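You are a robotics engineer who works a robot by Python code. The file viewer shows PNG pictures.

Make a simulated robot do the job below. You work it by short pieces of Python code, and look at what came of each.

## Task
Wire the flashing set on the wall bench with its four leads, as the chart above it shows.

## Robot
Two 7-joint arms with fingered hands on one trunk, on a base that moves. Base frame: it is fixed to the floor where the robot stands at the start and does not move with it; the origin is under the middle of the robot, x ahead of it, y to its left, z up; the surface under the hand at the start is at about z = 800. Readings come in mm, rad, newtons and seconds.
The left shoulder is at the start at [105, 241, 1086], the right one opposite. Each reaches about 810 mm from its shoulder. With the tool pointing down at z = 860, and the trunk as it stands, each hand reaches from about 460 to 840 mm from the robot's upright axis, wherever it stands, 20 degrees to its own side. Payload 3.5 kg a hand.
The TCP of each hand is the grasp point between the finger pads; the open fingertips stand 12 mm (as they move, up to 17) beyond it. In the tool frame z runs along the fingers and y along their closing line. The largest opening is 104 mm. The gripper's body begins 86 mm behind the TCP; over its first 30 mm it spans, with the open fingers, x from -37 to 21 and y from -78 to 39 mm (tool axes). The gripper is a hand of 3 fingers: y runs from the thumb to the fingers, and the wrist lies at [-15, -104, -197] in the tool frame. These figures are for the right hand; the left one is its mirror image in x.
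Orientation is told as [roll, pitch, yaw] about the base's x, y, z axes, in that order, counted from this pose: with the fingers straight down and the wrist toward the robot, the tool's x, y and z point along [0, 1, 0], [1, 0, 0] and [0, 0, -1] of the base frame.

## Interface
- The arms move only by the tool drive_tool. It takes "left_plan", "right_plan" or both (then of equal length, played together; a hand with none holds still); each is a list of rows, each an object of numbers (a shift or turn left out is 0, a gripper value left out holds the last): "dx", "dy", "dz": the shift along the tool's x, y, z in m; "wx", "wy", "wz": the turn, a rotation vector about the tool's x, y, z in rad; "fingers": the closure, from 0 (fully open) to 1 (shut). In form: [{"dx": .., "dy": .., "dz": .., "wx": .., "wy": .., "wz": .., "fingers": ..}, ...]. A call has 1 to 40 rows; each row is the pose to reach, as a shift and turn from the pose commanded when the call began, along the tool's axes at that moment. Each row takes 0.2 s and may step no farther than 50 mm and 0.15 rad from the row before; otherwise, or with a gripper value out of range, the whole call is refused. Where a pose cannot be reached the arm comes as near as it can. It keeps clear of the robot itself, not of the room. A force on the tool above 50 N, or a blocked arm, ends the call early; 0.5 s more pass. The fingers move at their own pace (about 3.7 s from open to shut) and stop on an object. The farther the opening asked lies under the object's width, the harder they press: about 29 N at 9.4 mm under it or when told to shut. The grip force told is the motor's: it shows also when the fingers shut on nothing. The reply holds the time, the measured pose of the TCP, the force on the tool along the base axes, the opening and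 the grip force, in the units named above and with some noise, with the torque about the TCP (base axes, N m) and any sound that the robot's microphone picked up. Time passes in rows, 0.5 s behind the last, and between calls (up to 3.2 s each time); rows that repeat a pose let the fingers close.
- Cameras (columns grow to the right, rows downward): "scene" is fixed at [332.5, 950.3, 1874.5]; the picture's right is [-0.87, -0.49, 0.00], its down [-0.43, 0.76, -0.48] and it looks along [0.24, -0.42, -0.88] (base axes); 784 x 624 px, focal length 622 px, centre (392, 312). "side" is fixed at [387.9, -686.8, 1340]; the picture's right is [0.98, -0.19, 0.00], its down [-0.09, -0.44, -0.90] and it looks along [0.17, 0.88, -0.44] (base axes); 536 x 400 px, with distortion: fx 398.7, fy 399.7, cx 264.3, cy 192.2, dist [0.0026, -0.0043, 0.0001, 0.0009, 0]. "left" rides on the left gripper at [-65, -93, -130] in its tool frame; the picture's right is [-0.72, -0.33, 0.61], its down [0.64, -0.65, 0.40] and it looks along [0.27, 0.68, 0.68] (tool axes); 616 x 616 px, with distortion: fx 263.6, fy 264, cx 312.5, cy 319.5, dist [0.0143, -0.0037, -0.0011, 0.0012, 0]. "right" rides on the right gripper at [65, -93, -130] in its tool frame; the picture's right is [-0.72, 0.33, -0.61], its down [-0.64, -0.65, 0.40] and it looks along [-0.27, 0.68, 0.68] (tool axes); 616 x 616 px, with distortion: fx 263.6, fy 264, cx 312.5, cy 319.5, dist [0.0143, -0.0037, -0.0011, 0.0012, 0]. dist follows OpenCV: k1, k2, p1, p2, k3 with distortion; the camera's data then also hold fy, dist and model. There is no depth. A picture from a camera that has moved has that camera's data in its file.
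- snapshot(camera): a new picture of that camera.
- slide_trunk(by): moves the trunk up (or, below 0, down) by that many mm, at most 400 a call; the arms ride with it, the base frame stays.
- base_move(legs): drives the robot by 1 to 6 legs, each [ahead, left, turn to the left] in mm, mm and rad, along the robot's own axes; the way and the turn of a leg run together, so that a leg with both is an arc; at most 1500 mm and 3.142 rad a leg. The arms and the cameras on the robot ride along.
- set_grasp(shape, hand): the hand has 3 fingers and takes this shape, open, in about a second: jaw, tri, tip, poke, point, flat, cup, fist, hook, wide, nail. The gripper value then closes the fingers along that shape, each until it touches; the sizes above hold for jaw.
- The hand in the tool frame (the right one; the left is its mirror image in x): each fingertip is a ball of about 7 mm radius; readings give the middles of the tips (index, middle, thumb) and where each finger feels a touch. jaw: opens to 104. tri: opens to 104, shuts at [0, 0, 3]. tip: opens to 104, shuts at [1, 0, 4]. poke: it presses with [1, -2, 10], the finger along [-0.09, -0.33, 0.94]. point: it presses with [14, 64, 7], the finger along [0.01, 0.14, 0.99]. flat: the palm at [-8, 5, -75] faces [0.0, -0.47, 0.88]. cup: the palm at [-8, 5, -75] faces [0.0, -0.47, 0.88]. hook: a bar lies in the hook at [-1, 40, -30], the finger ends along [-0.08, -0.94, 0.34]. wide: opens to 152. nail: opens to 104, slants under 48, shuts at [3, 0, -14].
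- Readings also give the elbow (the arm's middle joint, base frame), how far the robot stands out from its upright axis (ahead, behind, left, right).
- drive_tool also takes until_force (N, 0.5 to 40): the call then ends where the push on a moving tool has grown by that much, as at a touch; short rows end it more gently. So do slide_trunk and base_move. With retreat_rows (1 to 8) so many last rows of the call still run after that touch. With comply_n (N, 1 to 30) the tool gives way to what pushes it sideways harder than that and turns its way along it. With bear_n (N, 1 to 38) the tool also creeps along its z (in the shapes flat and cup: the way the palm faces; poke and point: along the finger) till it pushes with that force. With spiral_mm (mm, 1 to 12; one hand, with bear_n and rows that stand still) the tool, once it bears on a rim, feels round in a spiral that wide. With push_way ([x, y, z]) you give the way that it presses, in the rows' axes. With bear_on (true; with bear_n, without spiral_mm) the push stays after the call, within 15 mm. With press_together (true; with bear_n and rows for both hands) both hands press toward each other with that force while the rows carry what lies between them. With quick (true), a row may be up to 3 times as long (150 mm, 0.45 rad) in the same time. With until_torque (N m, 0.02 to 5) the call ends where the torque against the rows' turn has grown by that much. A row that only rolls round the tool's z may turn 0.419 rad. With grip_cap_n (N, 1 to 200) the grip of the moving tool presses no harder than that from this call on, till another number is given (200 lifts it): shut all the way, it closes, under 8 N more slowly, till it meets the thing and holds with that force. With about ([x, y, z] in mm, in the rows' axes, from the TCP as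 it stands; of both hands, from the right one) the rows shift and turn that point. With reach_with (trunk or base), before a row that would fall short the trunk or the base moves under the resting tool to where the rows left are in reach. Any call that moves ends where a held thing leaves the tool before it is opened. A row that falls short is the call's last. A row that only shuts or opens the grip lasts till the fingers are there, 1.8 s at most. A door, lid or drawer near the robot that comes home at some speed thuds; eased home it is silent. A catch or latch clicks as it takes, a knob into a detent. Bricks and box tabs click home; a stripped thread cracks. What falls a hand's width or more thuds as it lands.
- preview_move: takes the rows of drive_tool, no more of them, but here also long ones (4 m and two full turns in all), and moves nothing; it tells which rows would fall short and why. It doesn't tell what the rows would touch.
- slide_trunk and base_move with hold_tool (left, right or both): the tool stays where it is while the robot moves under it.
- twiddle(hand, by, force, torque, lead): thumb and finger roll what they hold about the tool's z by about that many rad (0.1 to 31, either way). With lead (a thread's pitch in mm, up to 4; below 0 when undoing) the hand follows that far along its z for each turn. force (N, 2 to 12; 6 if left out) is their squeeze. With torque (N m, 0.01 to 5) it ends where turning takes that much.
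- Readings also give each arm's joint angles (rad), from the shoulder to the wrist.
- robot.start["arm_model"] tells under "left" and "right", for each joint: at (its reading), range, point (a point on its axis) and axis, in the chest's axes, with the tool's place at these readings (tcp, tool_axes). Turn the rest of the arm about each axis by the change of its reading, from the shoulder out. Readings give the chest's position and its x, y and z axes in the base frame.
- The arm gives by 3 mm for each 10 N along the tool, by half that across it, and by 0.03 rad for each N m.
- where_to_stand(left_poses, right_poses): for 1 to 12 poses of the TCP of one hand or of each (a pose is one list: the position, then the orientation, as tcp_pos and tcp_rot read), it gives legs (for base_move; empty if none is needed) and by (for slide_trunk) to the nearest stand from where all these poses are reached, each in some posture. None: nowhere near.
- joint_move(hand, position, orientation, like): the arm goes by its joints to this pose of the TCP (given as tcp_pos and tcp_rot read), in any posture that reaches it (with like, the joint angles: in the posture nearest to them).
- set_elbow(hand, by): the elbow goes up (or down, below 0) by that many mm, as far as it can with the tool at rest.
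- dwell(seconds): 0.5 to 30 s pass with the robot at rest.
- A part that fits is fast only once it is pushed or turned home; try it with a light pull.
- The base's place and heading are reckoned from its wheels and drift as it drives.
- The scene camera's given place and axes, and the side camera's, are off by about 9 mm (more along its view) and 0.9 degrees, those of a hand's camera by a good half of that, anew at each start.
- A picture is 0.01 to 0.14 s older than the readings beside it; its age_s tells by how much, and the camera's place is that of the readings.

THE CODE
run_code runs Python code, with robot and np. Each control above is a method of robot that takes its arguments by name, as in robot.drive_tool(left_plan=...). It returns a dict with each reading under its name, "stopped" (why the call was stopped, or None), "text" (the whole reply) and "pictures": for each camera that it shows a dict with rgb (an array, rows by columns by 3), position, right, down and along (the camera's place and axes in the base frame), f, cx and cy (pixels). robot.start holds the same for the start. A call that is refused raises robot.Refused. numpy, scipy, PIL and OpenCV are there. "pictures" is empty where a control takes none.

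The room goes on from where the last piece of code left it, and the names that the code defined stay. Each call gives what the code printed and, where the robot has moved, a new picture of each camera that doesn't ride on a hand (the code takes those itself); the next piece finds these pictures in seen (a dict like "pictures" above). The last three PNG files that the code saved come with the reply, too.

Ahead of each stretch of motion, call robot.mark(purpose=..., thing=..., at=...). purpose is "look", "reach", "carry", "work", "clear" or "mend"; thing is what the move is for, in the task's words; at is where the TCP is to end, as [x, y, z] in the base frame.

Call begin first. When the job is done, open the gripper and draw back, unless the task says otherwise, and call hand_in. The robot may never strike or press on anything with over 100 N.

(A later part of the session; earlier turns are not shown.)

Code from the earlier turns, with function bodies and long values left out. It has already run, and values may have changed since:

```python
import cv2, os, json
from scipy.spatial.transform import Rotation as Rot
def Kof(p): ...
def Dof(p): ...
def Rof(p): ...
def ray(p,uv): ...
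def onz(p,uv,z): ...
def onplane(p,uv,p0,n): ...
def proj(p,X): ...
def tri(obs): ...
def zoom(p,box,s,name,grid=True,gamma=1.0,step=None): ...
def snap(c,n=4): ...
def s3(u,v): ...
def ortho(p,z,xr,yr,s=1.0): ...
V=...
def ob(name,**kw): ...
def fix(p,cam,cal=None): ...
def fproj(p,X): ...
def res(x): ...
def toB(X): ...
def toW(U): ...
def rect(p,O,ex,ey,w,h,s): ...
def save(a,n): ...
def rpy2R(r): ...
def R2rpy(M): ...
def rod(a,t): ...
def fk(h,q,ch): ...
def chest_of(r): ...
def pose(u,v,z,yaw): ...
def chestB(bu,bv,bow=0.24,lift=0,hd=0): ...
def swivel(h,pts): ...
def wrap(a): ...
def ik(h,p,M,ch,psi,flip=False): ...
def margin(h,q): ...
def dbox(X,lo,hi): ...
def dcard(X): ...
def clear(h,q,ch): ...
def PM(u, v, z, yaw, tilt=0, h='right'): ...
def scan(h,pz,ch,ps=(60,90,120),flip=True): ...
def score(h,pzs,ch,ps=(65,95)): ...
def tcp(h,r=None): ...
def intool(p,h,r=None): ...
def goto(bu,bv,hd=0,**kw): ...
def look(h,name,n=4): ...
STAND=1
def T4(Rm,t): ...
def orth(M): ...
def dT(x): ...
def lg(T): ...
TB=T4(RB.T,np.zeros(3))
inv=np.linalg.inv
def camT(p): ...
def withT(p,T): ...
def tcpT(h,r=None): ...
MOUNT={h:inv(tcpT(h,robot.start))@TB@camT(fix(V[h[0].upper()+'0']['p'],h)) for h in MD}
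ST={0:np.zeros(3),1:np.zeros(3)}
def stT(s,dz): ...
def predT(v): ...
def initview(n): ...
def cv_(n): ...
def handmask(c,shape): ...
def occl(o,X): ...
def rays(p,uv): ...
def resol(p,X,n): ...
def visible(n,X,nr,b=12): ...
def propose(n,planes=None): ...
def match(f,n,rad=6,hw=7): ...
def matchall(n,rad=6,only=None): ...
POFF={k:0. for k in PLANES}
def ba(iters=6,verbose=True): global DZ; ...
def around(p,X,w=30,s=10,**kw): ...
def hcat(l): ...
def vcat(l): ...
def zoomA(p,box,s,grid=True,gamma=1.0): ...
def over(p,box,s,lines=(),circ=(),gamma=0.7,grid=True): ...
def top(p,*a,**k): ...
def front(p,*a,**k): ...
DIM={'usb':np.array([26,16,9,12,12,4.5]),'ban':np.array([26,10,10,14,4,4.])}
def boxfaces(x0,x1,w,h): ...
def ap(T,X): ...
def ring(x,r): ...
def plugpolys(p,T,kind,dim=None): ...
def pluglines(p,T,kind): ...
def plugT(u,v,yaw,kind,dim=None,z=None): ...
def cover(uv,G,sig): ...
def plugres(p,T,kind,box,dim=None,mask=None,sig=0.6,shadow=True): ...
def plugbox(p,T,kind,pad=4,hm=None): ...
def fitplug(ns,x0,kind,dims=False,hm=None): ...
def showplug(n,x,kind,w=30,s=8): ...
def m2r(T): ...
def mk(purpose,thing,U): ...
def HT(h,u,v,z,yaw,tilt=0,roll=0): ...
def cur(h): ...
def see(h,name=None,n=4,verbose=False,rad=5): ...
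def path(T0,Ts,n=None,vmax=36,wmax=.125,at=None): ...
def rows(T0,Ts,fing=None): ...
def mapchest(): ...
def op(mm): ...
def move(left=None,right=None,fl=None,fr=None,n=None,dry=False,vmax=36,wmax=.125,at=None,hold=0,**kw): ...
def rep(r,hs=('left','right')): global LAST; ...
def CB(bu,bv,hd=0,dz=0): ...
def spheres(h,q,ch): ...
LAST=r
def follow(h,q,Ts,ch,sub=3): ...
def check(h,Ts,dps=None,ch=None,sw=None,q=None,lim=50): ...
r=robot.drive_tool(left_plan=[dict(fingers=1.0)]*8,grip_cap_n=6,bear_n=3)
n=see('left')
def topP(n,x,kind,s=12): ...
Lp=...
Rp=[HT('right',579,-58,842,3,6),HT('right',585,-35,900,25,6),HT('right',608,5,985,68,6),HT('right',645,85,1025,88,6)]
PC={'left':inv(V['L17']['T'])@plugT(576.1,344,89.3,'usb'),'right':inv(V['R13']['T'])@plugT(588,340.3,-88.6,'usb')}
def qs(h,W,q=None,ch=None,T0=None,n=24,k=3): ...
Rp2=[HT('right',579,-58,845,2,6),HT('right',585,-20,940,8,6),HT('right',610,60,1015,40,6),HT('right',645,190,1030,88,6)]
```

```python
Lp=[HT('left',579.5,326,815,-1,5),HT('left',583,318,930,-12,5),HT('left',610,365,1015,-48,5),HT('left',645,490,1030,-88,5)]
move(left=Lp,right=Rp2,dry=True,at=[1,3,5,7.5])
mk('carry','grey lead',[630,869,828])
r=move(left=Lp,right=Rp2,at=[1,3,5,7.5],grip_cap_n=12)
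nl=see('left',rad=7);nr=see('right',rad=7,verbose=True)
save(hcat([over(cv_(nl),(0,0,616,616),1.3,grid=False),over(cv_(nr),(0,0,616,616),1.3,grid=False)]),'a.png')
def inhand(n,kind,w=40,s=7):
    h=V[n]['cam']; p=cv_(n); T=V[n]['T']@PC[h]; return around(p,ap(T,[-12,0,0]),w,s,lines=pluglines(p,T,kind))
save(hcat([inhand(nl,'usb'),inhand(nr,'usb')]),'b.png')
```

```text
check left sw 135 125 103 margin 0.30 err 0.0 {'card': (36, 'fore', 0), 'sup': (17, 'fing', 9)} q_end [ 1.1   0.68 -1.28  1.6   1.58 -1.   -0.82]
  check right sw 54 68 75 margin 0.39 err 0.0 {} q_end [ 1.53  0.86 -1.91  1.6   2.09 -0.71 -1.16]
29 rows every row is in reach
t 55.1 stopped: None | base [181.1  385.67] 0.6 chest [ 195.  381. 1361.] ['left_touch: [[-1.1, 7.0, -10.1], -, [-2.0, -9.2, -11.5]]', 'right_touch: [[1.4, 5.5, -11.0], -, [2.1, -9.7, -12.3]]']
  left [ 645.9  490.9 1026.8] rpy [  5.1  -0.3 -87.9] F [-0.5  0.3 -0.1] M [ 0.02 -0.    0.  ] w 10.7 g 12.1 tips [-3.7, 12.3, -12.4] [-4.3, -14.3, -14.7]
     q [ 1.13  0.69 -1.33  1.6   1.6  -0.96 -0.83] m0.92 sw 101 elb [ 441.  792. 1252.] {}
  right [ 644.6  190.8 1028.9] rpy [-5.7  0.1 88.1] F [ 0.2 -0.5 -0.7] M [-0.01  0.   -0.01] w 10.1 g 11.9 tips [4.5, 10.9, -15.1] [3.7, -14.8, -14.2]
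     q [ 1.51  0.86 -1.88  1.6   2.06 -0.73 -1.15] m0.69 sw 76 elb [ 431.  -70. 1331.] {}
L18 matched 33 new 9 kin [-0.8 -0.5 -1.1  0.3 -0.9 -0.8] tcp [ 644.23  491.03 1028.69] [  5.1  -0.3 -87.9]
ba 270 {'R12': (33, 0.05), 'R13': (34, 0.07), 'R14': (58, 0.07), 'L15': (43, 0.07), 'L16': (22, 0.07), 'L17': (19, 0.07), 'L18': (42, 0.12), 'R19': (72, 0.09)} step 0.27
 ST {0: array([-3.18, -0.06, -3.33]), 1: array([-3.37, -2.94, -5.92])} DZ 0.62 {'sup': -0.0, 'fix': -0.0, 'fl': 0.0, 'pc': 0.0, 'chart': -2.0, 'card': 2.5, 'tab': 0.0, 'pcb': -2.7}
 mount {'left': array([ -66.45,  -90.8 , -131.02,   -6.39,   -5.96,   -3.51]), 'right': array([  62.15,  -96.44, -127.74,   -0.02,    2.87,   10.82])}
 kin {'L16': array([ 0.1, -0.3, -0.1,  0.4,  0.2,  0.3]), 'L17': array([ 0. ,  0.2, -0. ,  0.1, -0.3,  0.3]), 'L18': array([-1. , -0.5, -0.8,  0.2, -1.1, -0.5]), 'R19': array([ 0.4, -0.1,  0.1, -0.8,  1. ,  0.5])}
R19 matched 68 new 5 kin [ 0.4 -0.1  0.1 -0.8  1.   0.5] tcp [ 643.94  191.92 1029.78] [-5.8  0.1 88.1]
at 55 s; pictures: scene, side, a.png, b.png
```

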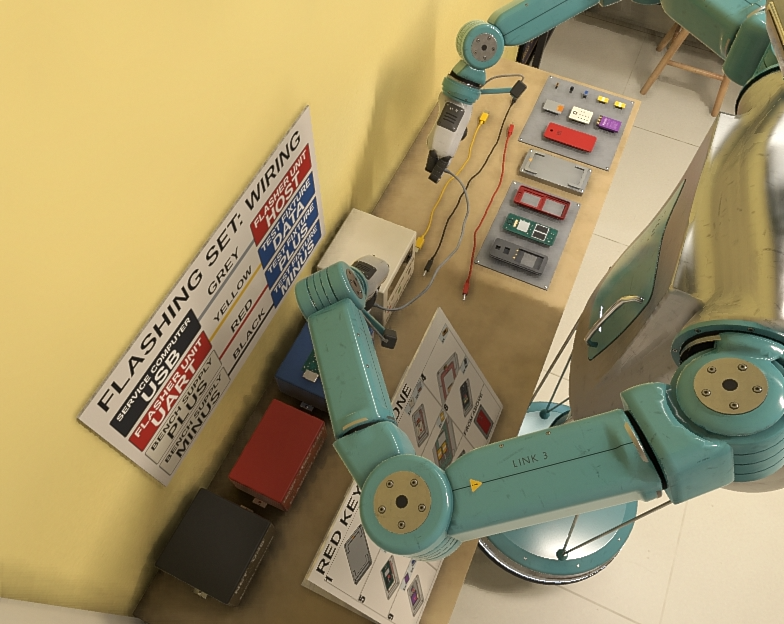

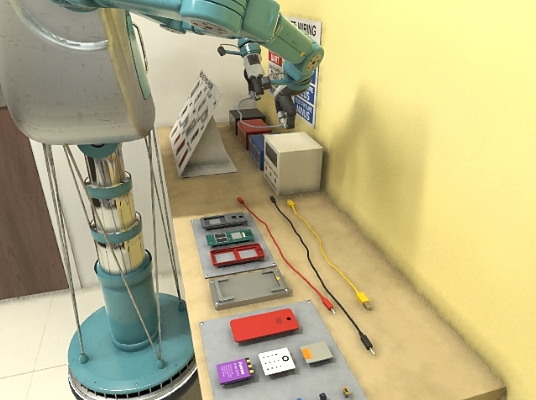

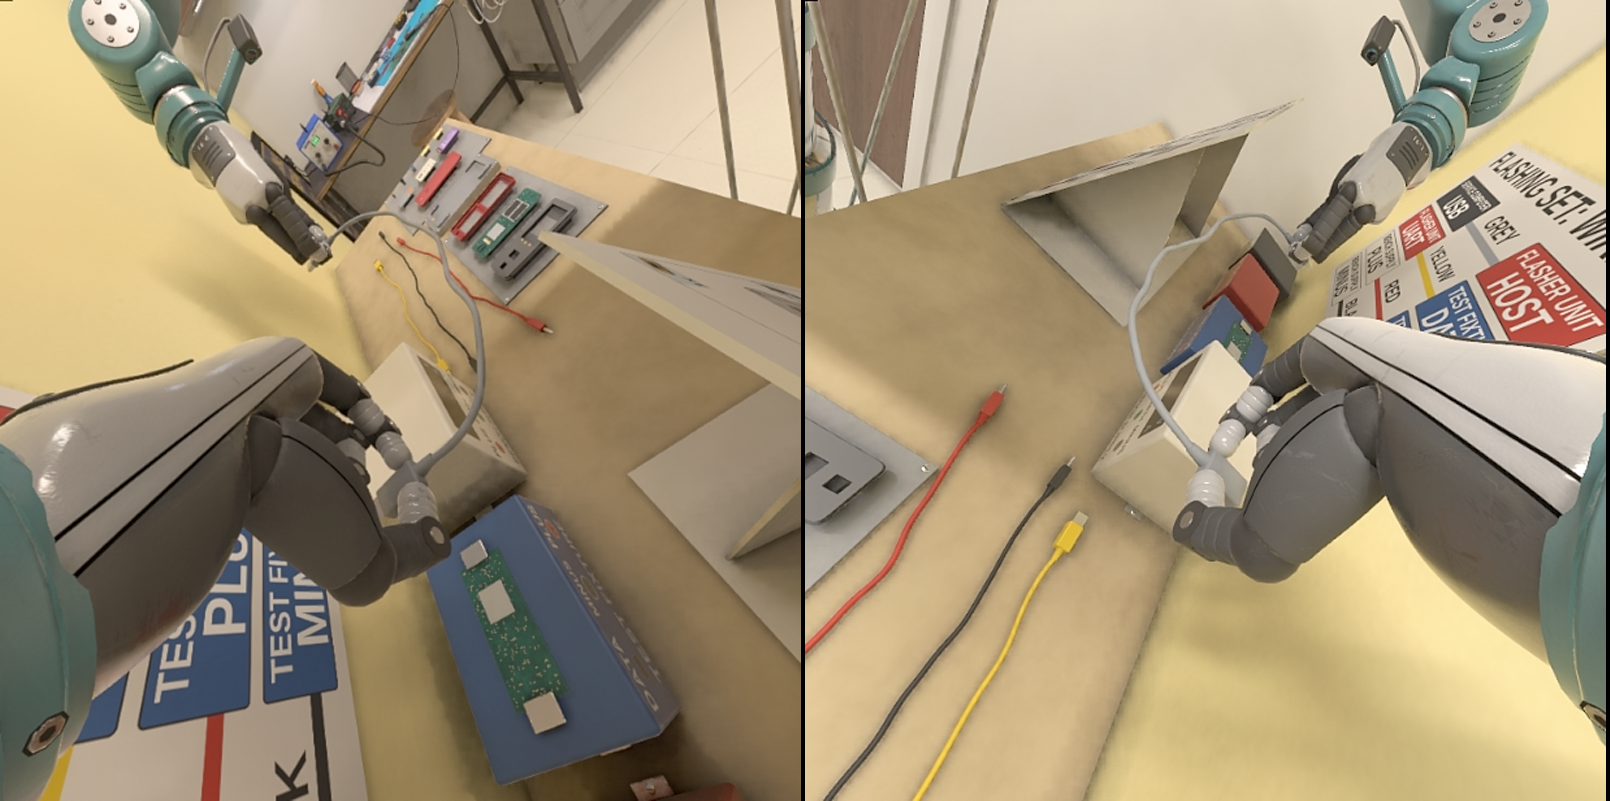

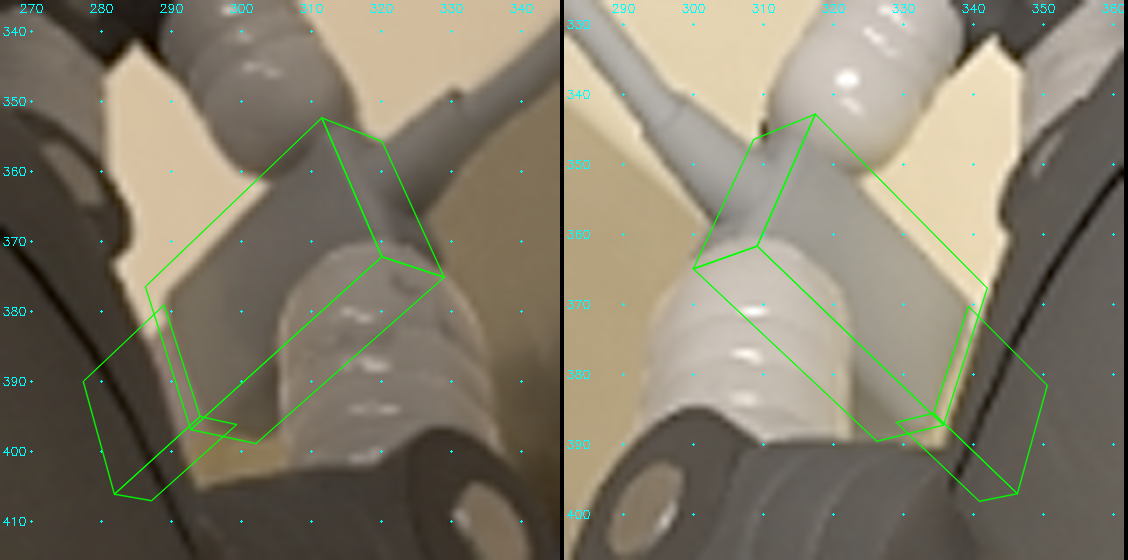

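```python
def cross(n,o,kind,w=16,s=18):
    h=V[o]['cam']; p=cv_(n); T=V[o]['T']@PC[h]; return around(p,ap(T,[-6,0,0]),w,s,lines=pluglines(p,T,kind))
save(hcat([cross(nl,nr,'usb'),cross(nr,nl,'usb')]),'a.png')
p=cv_(nr); save(hcat([over(p,(225,75,335,185),6,lines=[[[300,1030,800],[790,1030,800]],[[340,900,800],[340,1060,800]]]),over(p,(520,50,616,150),6,lines=[[[791,1030,1000],[791,1030,1400]]])]),'b.png')
print('gusset',onz(cv_(nl),(560,430),803))
def rel(h,bu,bv,hd):
    ch=CB(bu,bv,hd); p,M,_,_=fk(h,LAST[h+'_joint angles'],ch); return TB@T4(orth(M),p),ch
for bu,bv,hd in [(190,500,-12),(190,490,-18)]:
    print(bu,bv,hd)
    T0,ch=rel('left',bu,bv,hd); print(T0[:3,3]); check('left',path(T0,[HT('left',650,760,1000,-90,5),HT('left',635,855,920,-90,5),HT('left',608,869,850,-90,5),HT('left',610,869,829,-90,5),HT('left',632,869,829,-90,5)]),ch=ch)
    T0,ch=rel('right',bu,bv,hd); print(T0[:3,3]); check('right',path(T0,[HT('right',630,470,1030,85,6),HT('right',625,590,1010,80,6)]),ch=ch)
```

```text
gusset [564.35 550.7  803.  ]
190 500 -12
[ 666.71  511.75 1026.77]
  check left sw 100 75 69 margin 0.48 err 0.0 {'side': (-13, 'elbow', 10), 'card': (31, 'cam', 10), 'box': (12, 'thumb', 19)} q_end [ 0.59  1.03 -1.22  0.91  2.37 -0.94 -2.14]
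[ 603.19  218.68 1027.87]
  check right sw 76 74 69 margin 0.24 err 0.0 {} q_end [ 1.54 -0.16 -2.05  1.21  1.82 -0.47 -0.38]
190 490 -18
[ 665.33  451.86 1026.77]
  check left sw 100 66 53 margin 0.16 err 0.0 {'wall': (49, 'wrist', 0), 'side': (-5, 'elbow', 11), 'card': (32, 'cam', 12), 'box': (12, 'thumb', 21)} q_end [ 0.53  1.17 -1.36  0.96  2.66 -0.87 -2.3 ]
[ 571.52  167.03 1027.87]
  check right sw 76 77 74 margin 0.08 err 0.0 {} q_end [ 1.47 -0.32 -1.99  1.02  1.91 -0.56 -0.57]
at 55 s; pictures: a.png, b.png
```

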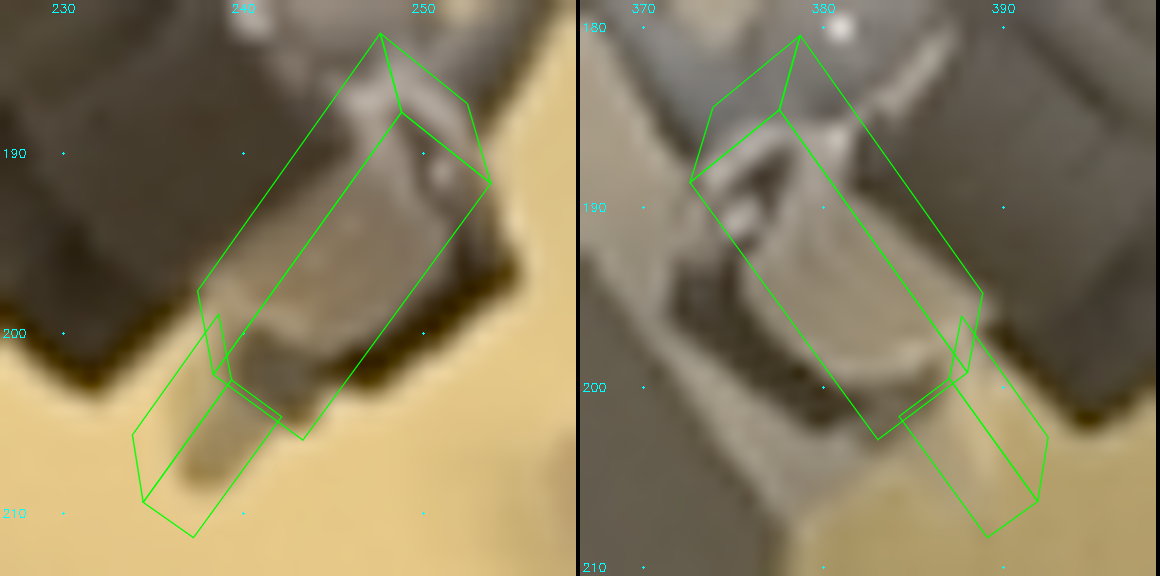

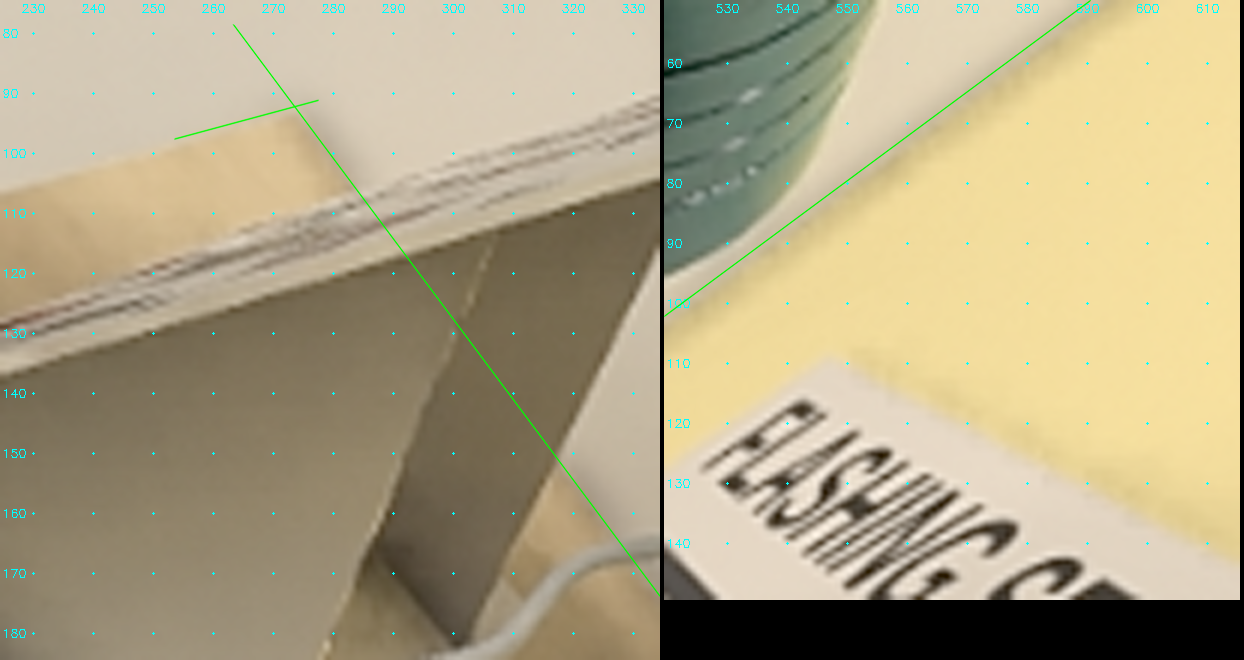

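```python
save(hcat([top(cv_('L2'),380,560,990,1070,z=800,s=5,st=20),top(cv_('L0'),330,510,990,1070,z=800,s=5,st=20),top(cv_('S'),700,830,990,1070,z=800,s=5,st=20)]),'a.png')
save(vcat([front(cv_('L2'),960,640,u=650,s=4.5,gamma=.5),front(cv_('S'),960,640,u=650,s=4.5,gamma=.5)]),'b.png')
for bu,bv,hd in [(192,470,-12),(192,455,-16),(192,480,-8),(192,440,-20)]:
    print(bu,bv,hd)
    T0,ch=rel('left',bu,bv,hd); check('left',path(T0,[HT('left',655,740,990,-90,5),HT('left',635,835,890,-90,5),HT('left',612,860,845,-90,5),HT('left',612,866,829,-90,5),HT('left',634,866,829,-90,5)]),ch=ch)
    check('left',[HT('left',u,866,829,-90,5) for u in(612,634)],ch=ch,q=ik('left',*[(inv(TB)@HT('left',612,866,829,-90,5))[k] for k in((slice(0,3),3),(slice(0,3),slice(0,3)))],ch,np.radians(100)))
    T0,ch=rel('right',bu,bv,hd); check('right',path(T0,[HT('right',630,450,1030,85,6),HT('right',620,580,1010,70,6)]),ch=ch)
```

```text
192 470 -12
  check left sw 100 76 69 margin 0.45 err 0.0 {'side': (13, 'wrist', 17), 'card': (10, 'cam', 11), 'box': (10, 'thumb', 19)} q_end [ 0.59  1.01 -1.19  0.77  2.38 -1.04 -2.22]
  check left sw 99 104 104 margin 0.74 err 0.0 {'card': (21, 'fore', 1), 'side': (12, 'wrist', 0), 'box': (10, 'thumb', 1)} q_end [ 0.33  0.85 -0.41  0.77  1.76 -1.24 -2.09]
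  check right sw 76 74 54 margin 0.11 err 0.0 {'card': (48, 'thumb', 14)} q_end [ 1.68 -0.29 -2.24  1.26  1.62 -0.31  0.19]
192 455 -16
  check left sw 100 71 58 margin 0.25 err 0.0 {'wall': (49, 'wrist', 0), 'side': (14, 'wrist', 18), 'card': (10, 'cam', 12), 'box': (10, 'thumb', 20)} q_end [ 0.53  1.09 -1.26  0.76  2.57 -1.03 -2.33]
  check left sw 99 104 104 margin 0.72 err 0.0 {'card': (15, 'fore', 1), 'side': (12, 'wrist', 0), 'box': (10, 'thumb', 1)} q_end [ 0.19  0.88 -0.22  0.76  1.75 -1.28 -2.14]
  check right sw 76 76 64 margin 0.03 err 0.0 {'card': (48, 'thumb', 16)} q_end [ 1.56 -0.37 -2.11  1.12  1.66 -0.44 -0.  ]
192 480 -8
  check left sw 100 83 78 margin 0.60 err 0.0 {'side': (12, 'wrist', 16), 'card': (9, 'cam', 10), 'box': (10, 'thumb', 18)} q_end [ 0.66  0.9  -1.16  0.73  2.24 -1.07 -2.16]
  check left sw 99 104 104 margin 0.69 err 0.0 {'card': (24, 'fore', 1), 'side': (12, 'wrist', 0), 'box': (10, 'thumb', 1)} q_end [ 0.48  0.81 -0.6   0.73  1.79 -1.22 -2.08]
  check right sw 76 72 56 margin 0.23 err 0.0 {'card': (48, 'thumb', 12)} q_end [ 1.68 -0.17 -2.22  1.38  1.38 -0.33  0.42]
192 440 -20
  check left sw 100 64 47 margin 0.03 err 0.0 {'wall': (44, 'wrist', 0), 'side': (15, 'wrist', 20), 'card': (10, 'cam', 13), 'box': (10, 'thumb', 22)} q_end [ 0.46  1.15 -1.34  0.72  2.78 -1.04 -2.45]
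  check left sw 99 104 104 margin 0.68 err 0.0 {'card': (9, 'fore', 1), 'side': (13, 'wrist', 0), 'box': (10, 'thumb', 1)} q_end [ 0.06  0.89 -0.04  0.72  1.74 -1.32 -2.2 ]
  check right sw 76 78 94 margin 0.04 err 34.1 {'card': (47, 'thumb', 17)} q_end [ 1.28 -0.36 -1.76  1.    1.33 -0.74 -0.12]
at 55 s; pictures: a.png, b.png
```

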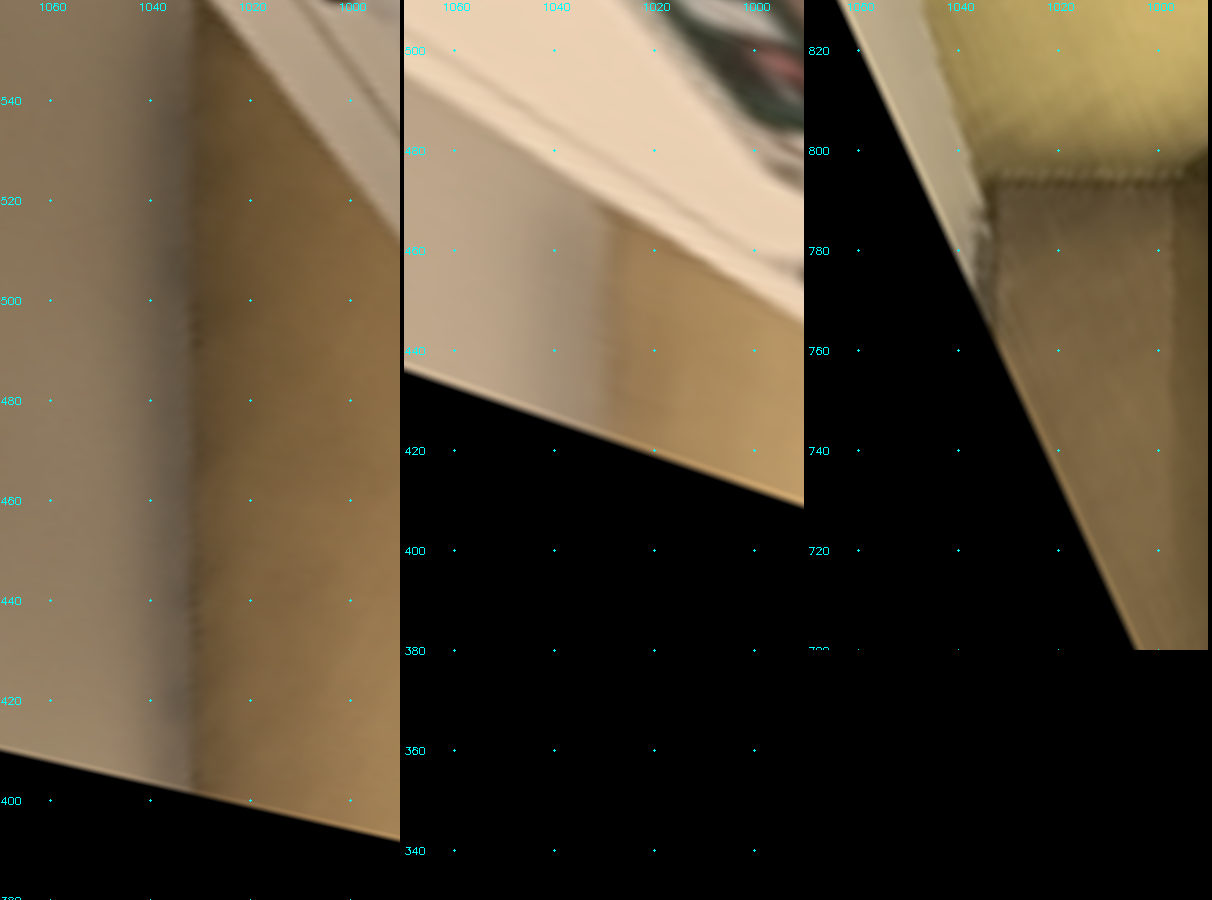

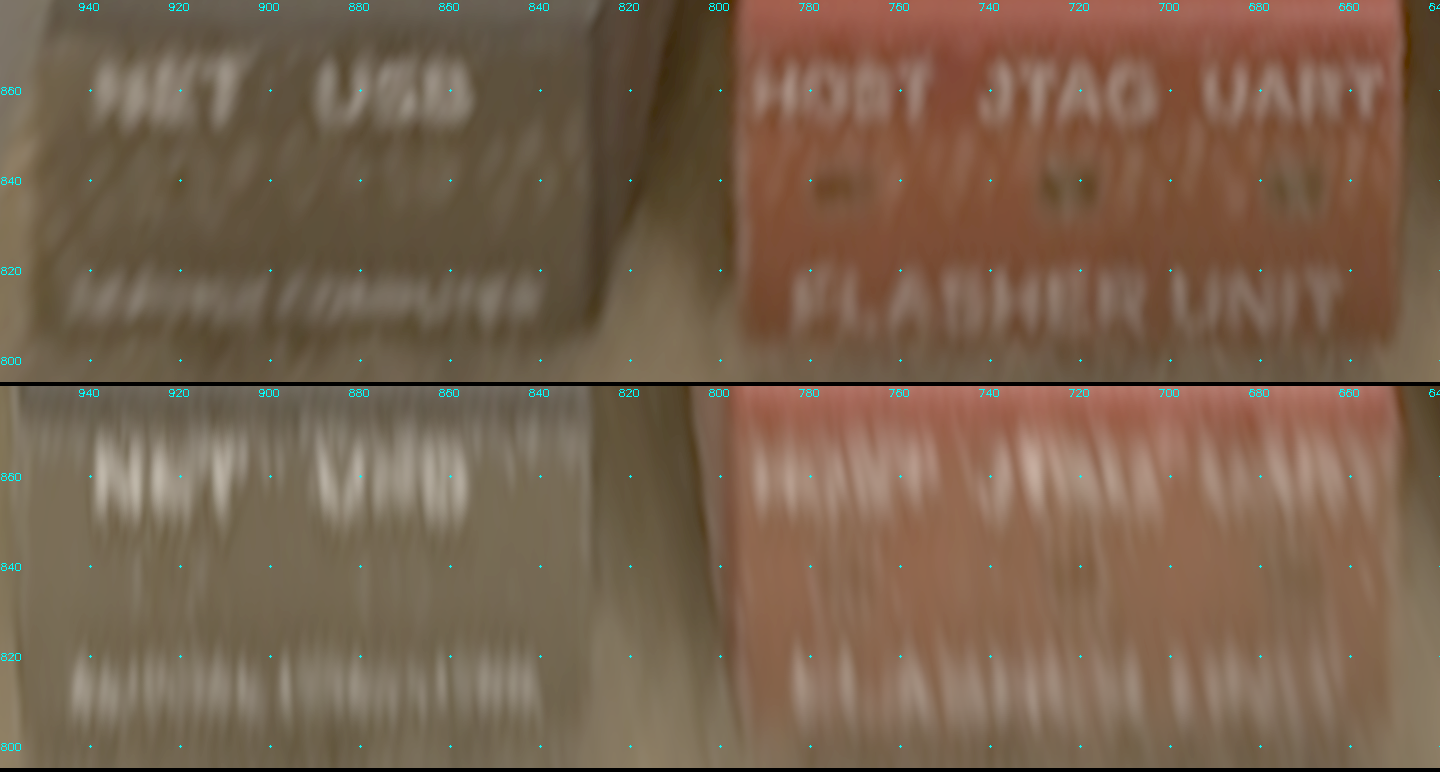

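```python
def newstand():
    global STAND
    STAND+=1; ST[STAND]=ST[STAND-1].copy()
r=goto(188,480,-8); newstand()
nl=see('left',rad=9);nr=see('right',rad=7,verbose=True)
Lp=[HT('left',655,740,1005,-90,5),HT('left',645,815,945,-90,5),HT('left',614,822,896,-90,5)]
Rp=[HT('right',635,430,1030,86,6),HT('right',628,530,1020,80,6)]
move(left=Lp,right=Rp,dry=True)
```

```text
t 56.8 stopped: None | base [185.33 482.12] -7.8 chest [ 201.  475. 1363.] ['left_touch: [[-0.9, 7.2, -10.2], -, [-1.7, -9.4, -11.4]]', 'right_touch: [[0.9, 6.4, -9.3], -, [2.6, -9.3, -12.1]]']
  left [ 662.9  519.5 1028.8] rpy [  5.   -0.2 -96. ] F [-0.9 -0.5 -0.6] M [ 0.02 -0.03  0.  ] w 10.7 g 12.1 tips [-3.7, 12.3, -12.4] [-4.3, -14.3, -14.7]
     q [ 1.13  0.69 -1.33  1.6   1.6  -0.96 -0.83] m0.92 sw 101 elb [ 503.  847. 1254.] {}
  right [ 619.5  223.5 1030.1] rpy [-5.8  0.1 79.8] F [0.4 0.6 0.5] M [-0.   -0.02  0.03] w 10.1 g 12.0 tips [4.5, 10.9, -15.1] [3.7, -14.8, -14.2]
     q [ 1.51  0.86 -1.88  1.6   2.06 -0.73 -1.14] m0.69 sw 76 elb [ 371.   -6. 1333.] {}
L20 matched 16 new 2 kin [-0.1 -0.  -0.1  0.2 -0.  -0.2] tcp [ 664.    515.45 1028.78] [  5.   -0.2 -96.2]
ba 278 {'R14': (58, 0.07), 'L15': (43, 0.1), 'L16': (22, 0.07), 'L17': (19, 0.08), 'L18': (46, 0.12), 'R19': (76, 0.16), 'L20': (18, 0.08), 'R21': (91, 0.14)} step 0.19
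 ST {0: array([-2.92, -0.06, -3.25]), 1: array([-3.21, -3.02, -5.85]), 2: array([ -4.99,  -3.93, -10.95])} DZ 0.39 {'sup': -0.0, 'fix': -0.0, 'fl': 0.0, 'pc': 0.0, 'chart': -1.9, 'card': 2.4, 'tab': 0.0, 'pcb': -3.2}
 mount {'left': array([ -66.43,  -90.96, -131.13,   -6.46,   -5.82,   -3.76]), 'right': array([  62.26,  -96.68, -127.72,   -0.08,    3.23,   10.94])}
 kin {'L18': array([-1. , -0.7, -0.7,  0. , -0.9, -0.4]), 'R19': array([ 0.5, -0.4,  0.2, -0.9,  0.8,  0.3]), 'L20': array([ 0.1,  0.2, -0.3, -0.1, -0.3, -0.9]), 'R21': array([-0.2,  0.3, -0.2, -0.3,  0.5,  0.5])}
R21 matched 87 new 4 kin [-0.2  0.3 -0.2 -0.3  0.5  0.5] tcp [ 619.03  218.96 1029.81] [-5.8  0.1 79.5]
  check left sw 100 85 74 margin 0.68 err 0.0 {'side': (15, 'elbow', 8), 'card': (12, 'cam', 11), 'box': (40, 'thumb', 13)} q_end [ 0.66  1.18 -1.21  1.31  2.18 -0.88 -1.83]
  check right sw 76 74 65 margin 0.41 err 0.0 {} q_end [ 1.61  0.01 -2.09  1.38  1.77 -0.42 -0.3 ]
14 rows every row is in reach
at 57 s; pictures: scene, side
```

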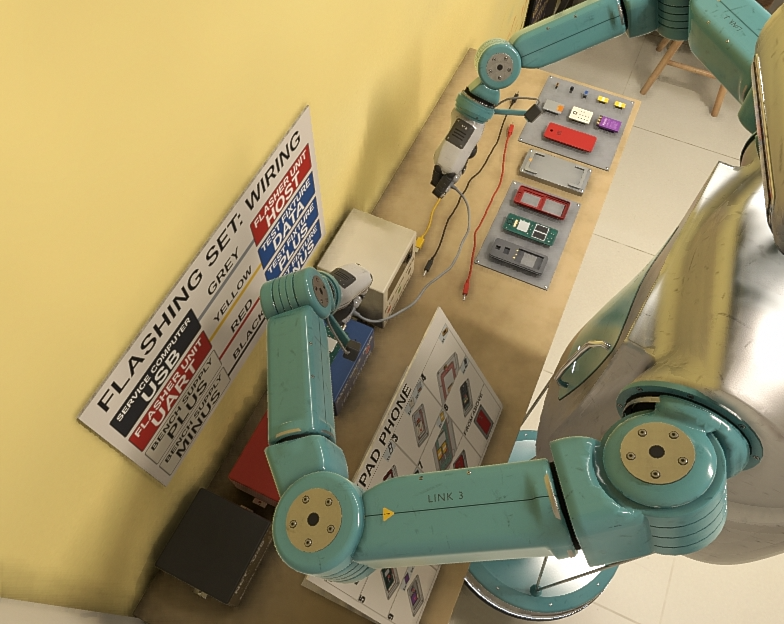

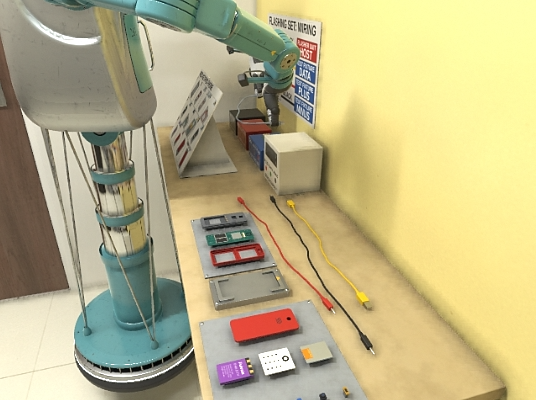

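```python
Lp=[HT('left',680,735,1000,-90,5),HT('left',660,815,935,-90,5),HT('left',618,826,894,-90,5)]
move(left=Lp,right=Rp,dry=True,n=18)
r=move(left=Lp,right=Rp,n=18)
nl=see('left',rad=7);nr=see('right',rad=7,verbose=True)
save(hcat([over(cv_(nl),(0,0,616,616),1.3,grid=False),over(cv_(nr),(0,0,616,616),1.3,grid=False)]),'a.png')
save(vcat([front(cv_(nl),930,740,u=650,s=7,gamma=.5,st=10),front(cv_(nr),930,740,u=650,s=7,gamma=.5,st=10)]),'b.png')
save(hcat([inhand(nl,'usb'),cross(nr,nl,'usb')]),'c.png')
```

```text
check left sw 100 89 75 margin 0.69 err 0.0 {'side': (20, 'elbow', 17), 'card': (17, 'cam', 17), 'box': (35, 'thumb', 16)} q_end [ 0.65  1.16 -1.18  1.27  2.17 -0.91 -1.85]
  check right sw 76 74 65 margin 0.41 err 0.0 {} q_end [ 1.61  0.01 -2.09  1.38  1.77 -0.42 -0.3 ]
18 rows every row is in reach
t 60.9 stopped: None | base [185.35 482.31] -7.8 chest [ 202.  473. 1362.] ['left_touch: [[-2.0, 7.1, -10.8], -, [-2.0, -9.4, -11.2]]', 'right_touch: [[1.3, 6.5, -9.6], -, [1.5, -8.0, -10.7]]']
  left [617.6 826.8 893.1] rpy [  5.   -0.2 -90. ] F [-0.  -1.4  0.2] M [ 0.03 -0.    0.  ] w 10.0 g 11.4 tips [-3.7, 12.5, -12.9] [-2.5, -15.0, -15.5]
     q [ 0.64  1.16 -1.18  1.27  2.17 -0.91 -1.85] m0.69 sw 76 elb [ 387.  958. 1250.] {'card': (18, 'cam'), 'side': (20, 'elbow'), 'box': (36, 'thumb')}
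  right [ 628.9  531.3 1020.7] rpy [-6.  -0.2 80.3] F [-0.2 -0.1 -0.3] M [-0.03  0.02  0.01] w 10.1 g 12.3 tips [3.7, 12.2, -13.3] [2.9, -14.7, -13.9]
     q [ 1.59  0.02 -2.05  1.38  1.75 -0.44 -0.31] m0.42 sw 68 elb [ 488.  208. 1344.] {}
L22 matched 25 new 9 kin [-0.1  0.1 -0.4 -0.9 -0.   0. ] tcp [617.55 827.34 893.32] [  5.   -0.1 -90. ]
ba 287 {'L16': (22, 0.08), 'L17': (19, 0.08), 'L18': (46, 0.14), 'R19': (77, 0.17), 'L20': (18, 0.07), 'R21': (92, 0.14), 'L22': (26, 0.14), 'R23': (53, 0.14)} step 0.21
 ST {0: array([-2.64, -0.07, -2.72]), 1: array([-2.9 , -2.97, -5.37]), 2: array([ -4.89,  -3.56, -10.56])} DZ 0.33 {'sup': -0.1, 'fix': -0.0, 'fl': 1.8, 'pc': 1.2, 'chart': -2.0, 'card': 2.4, 'tab': 0.0, 'pcb': -3.1}
 mount {'left': array([ -66.32,  -90.97, -131.29,   -6.73,   -5.71,   -3.45]), 'right': array([  62.41,  -96.69, -127.8 ,   -0.47,    2.96,   11.52])}
 kin {'L20': array([ 0.1,  0.2,  0. ,  0.1, -0.4, -0.9]), 'R21': array([-0. ,  0.5, -0.2, -0.2,  0.9,  0.3]), 'L22': array([-0.1,  0.2, -0.4, -0.9, -0.1, -0.3]), 'R23': array([-0.8,  0.1,  0.4, -1.2, -0.8,  0.6])}
R23 matched 49 new 13 kin [-0.8  0.1  0.4 -1.2 -0.8  0.6] tcp [ 628.44  531.75 1019.67] [-6.  -0.1 80.2]
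at 61 s; pictures: scene, side, a.png, b.png, c.png
```

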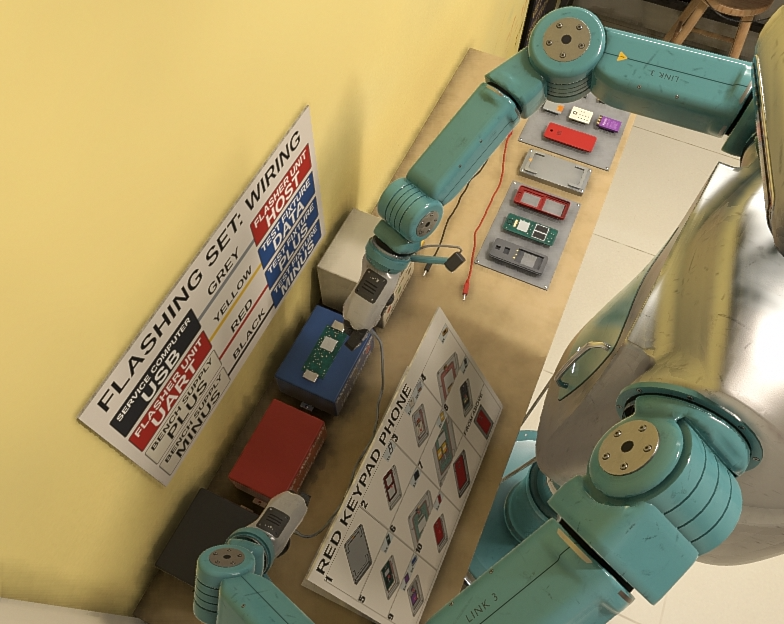

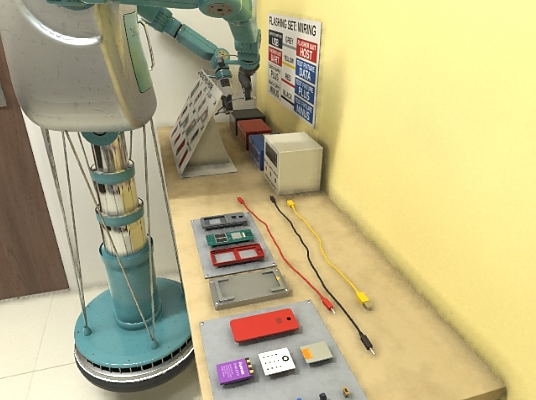

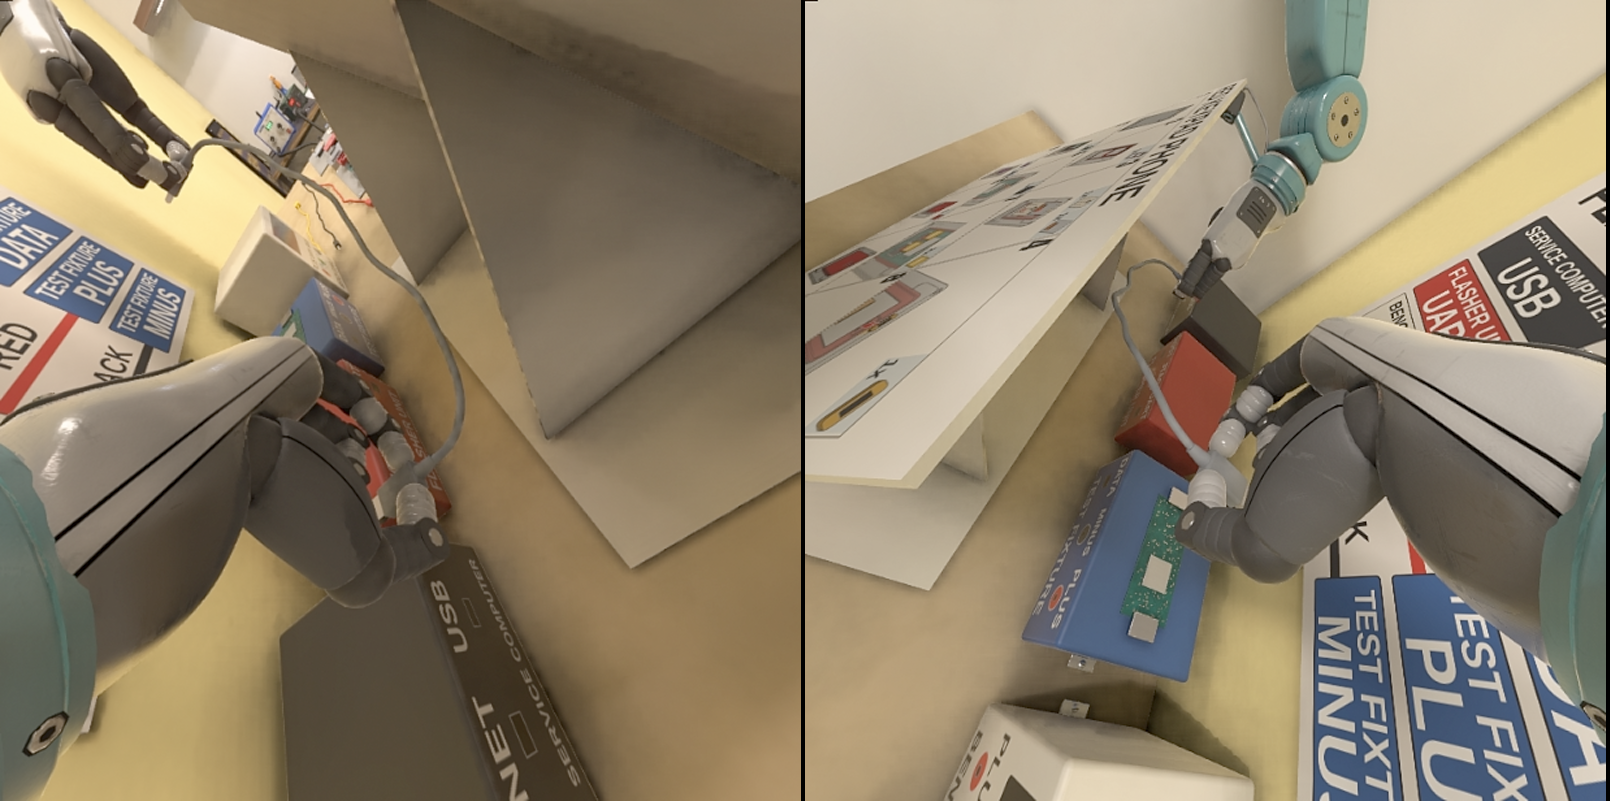

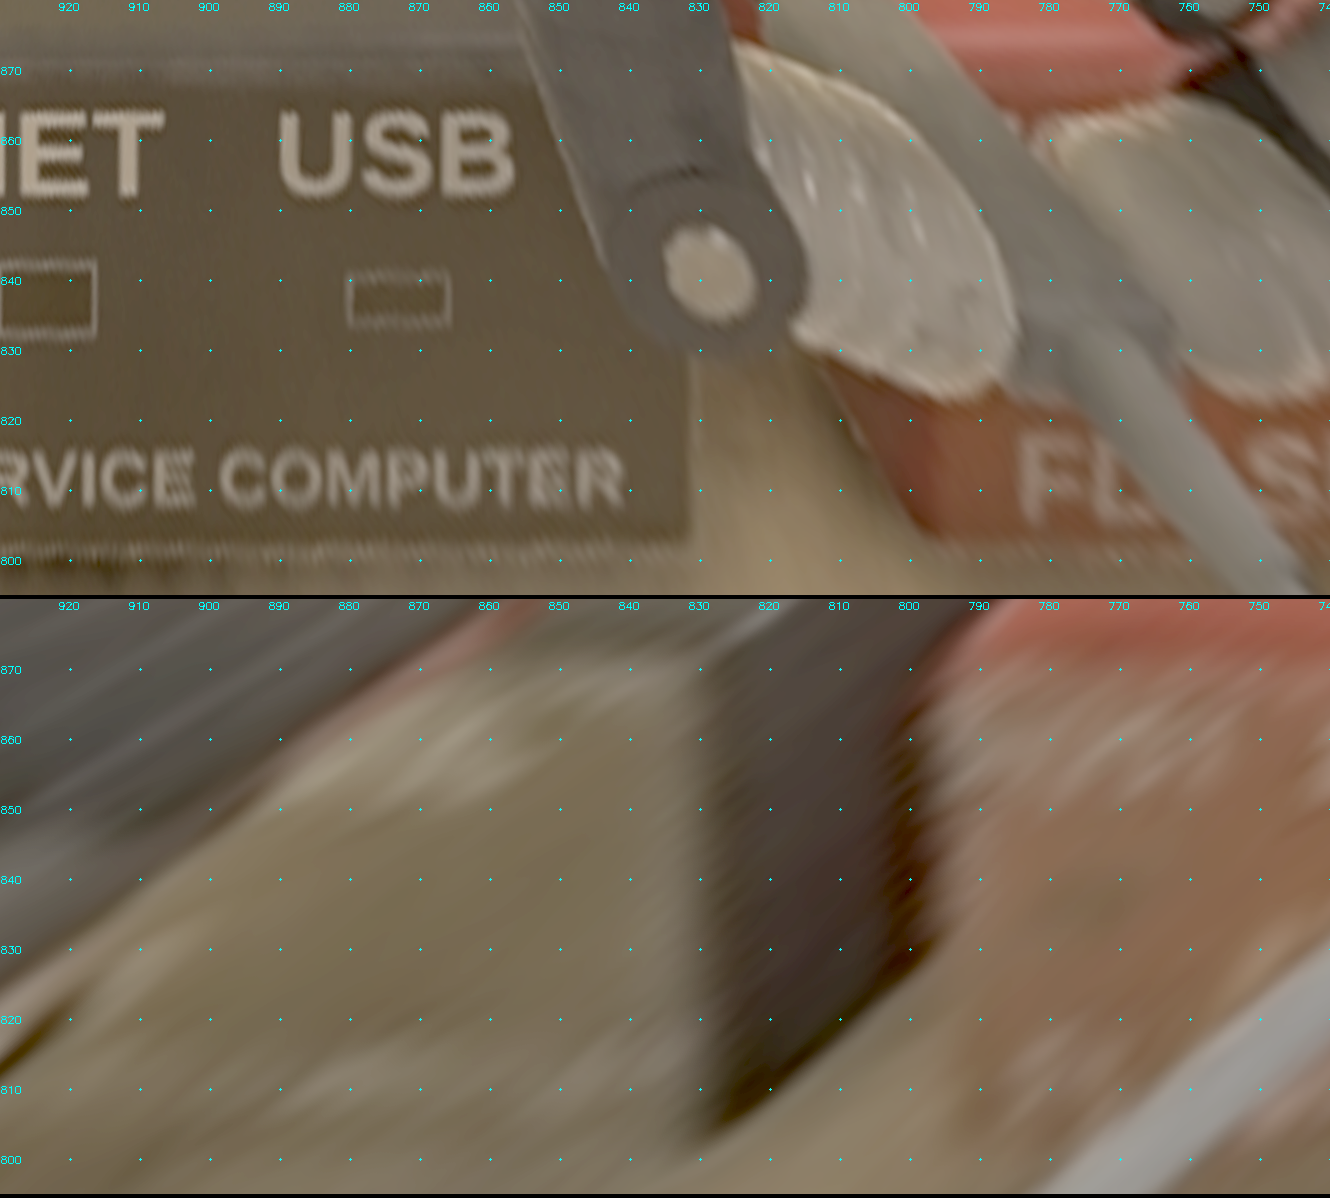

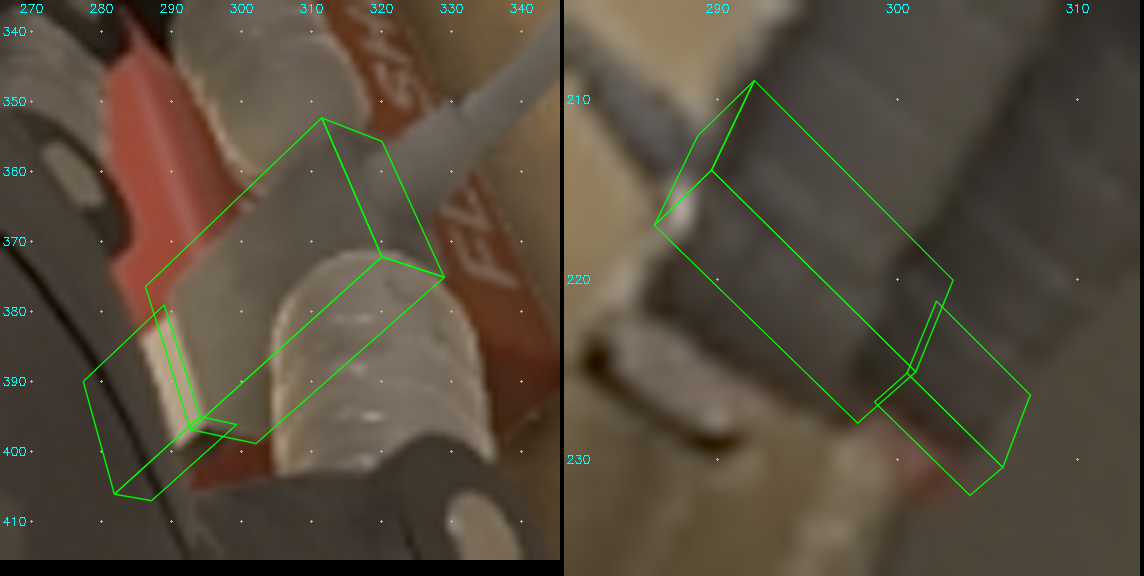

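```python
def topH(n,kind,s=12,P_=None):
    T=V[n]['T']@(PC[V[n]['cam']] if P_ is None else P_); Lb,W,H,l=DIM[kind][:4]; a=rect(cv_(n),ap(T,[-44,16,H/2]),T[:3,0],-T[:3,1],54,32,s).astype(float); lo,hi=np.percentile(a,[2,97]); a=(np.clip((a-lo)/(hi-lo),0,1)**.8*255).astype(np.uint8).copy()
    for xx in(-Lb,0):
        for yy in(-W/2,W/2): cv2.drawMarker(a,(int((xx+44)*s),int((16-yy)*s)),(0,255,0),cv2.MARKER_CROSS,40,1)
    cv2.drawMarker(a,(8*s,16*s),(0,255,0),cv2.MARKER_CROSS,40,1); cv2.putText(a,n,(5,15),0,.5,(0,255,255),1); return a
def forplug(h,u,v,z,yaw=0,pitch=0,roll=0): return T4(Rot.from_euler('xyz',[roll,pitch,yaw],degrees=True).as_matrix(),[u,v,z])@inv(MOUNT[h]@PC[h])
T=forplug('left',631,872.5,839); print(T[:3,3])
Lp=[HT('left',610,850,868,-90,5),T]; Rp=[HT('right',625,585,1005,78,6)]
move(left=Lp,right=Rp,dry=True,n=9)
r=move(left=Lp,right=Rp,n=9,grip_cap_n=17)
nl=see('left',verbose=True);nr=see('right')
save(hcat([over(cv_(nl),(216,266,466,616),3),over(cv_(nr),(250,20,480,280),3)]),'a.png')
save(vcat([front(cv_(k),945,825,u=650-POFF['pc'],s=8,gamma=.5,st=10) for k in('L22',nl)]),'b.png')
save(vcat([hcat([topH('L17','usb'),topH('L18','usb')]),hcat([topH('L22','usb'),topH(nl,'usb')])]),'c.png')
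```

```text
[616.23 870.59 829.36]
  check left sw 75 73 75 margin 0.60 err 0.0 {'card': (22, 'cam', 0), 'side': (8, 'wrist', 8), 'box': (23, 'palm', 8)} q_end [ 0.6   0.96 -1.14  0.79  2.26 -1.05 -2.18]
  check right sw 67 66 66 margin 0.24 err 0.0 {} q_end [ 1.56 -0.16 -2.09  1.23  1.7  -0.42 -0.17]
9 rows every row is in reach
t 63.1 stopped: None | base [185.35 482.31] -7.8 chest [ 203.  474. 1362.] ['left_touch: [[-1.8, 7.6, -9.2], -, [-2.4, -8.6, -11.1]]', 'right_touch: [[1.3, 6.2, -9.7], -, [0.1, -9.1, -10.1]]']
  left [617.4 871.  830. ] rpy [  5.1   0.1 -90.5] F [ 0.5 -0.3 -0.1] M [-0.03 -0.01 -0.01] w 10.0 g 16.9 tips [-5.2, 11.5, -12.4] [-2.5, -15.0, -15.5]
     q [ 0.6   0.96 -1.13  0.8   2.26 -1.05 -2.17] m0.61 sw 76 elb [ 404.  922. 1204.] {'card': (41, 'fore'), 'side': (8, 'wrist'), 'box': (24, 'palm')}
  right [ 625.5  584.6 1004.8] rpy [-5.8  0.1 77.6] F [-0.3  0.2  0.1] M [-0.01  0.   -0.01] w 10.1 g 17.3 tips [3.7, 12.2, -13.3] [1.7, -15.9, -14.8]
     q [ 1.43 -0.1  -1.9   1.23  1.49 -0.57 -0.16] m0.30 sw 81 elb [ 483.  248. 1300.] {'card': (51, 'cam')}
ba 294 {'L17': (19, 0.08), 'L18': (46, 0.14), 'R19': (77, 0.17), 'L20': (18, 0.08), 'R21': (92, 0.14), 'L22': (33, 0.11), 'R23': (53, 0.14), 'L24': (23, 0.07)} step 0.21
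 ST {0: array([-2.58, -0.07, -2.43]), 1: array([-2.82, -2.98, -5.15]), 2: array([-4.67, -3.87, -9.89])} DZ 0.34 {'sup': -0.1, 'fix': -0.0, 'fl': 1.9, 'pc': 1.0, 'chart': -2.0, 'card': 2.5, 'tab': 0.0, 'pcb': -3.1}
 mount {'left': array([ -66.36,  -90.92, -131.21,   -6.77,   -5.76,   -3.26]), 'right': array([  62.43,  -96.67, -127.79,   -0.7 ,    3.02,   11.81])}
 kin {'R21': array([-0.1,  0.5, -0.2, -0.3,  1. ,  0.5]), 'L22': array([-0.3,  0.4, -0.5, -1. ,  0. ,  0.3]), 'R23': array([-0.7,  0.1,  0.4, -1.4, -0.5,  0.8]), 'L24': array([ 0.5, -0.2,  0.2, -0.3, -0.2, -1. ])}
L24 matched 21 new 5 kin [ 0.5 -0.2  0.2 -0.3 -0.2 -1. ] tcp [616.66 870.96 829.62] [  5.1   0.1 -90.4]
R25 matched 63 new 8 kin [-0.6  0.4  0.6  0.2  0.4 -0.2] tcp [ 625.46  584.55 1003.89] [-5.8  0.1 77.6]
at 63 s; pictures: scene, side, a.png, b.png, c.png
```

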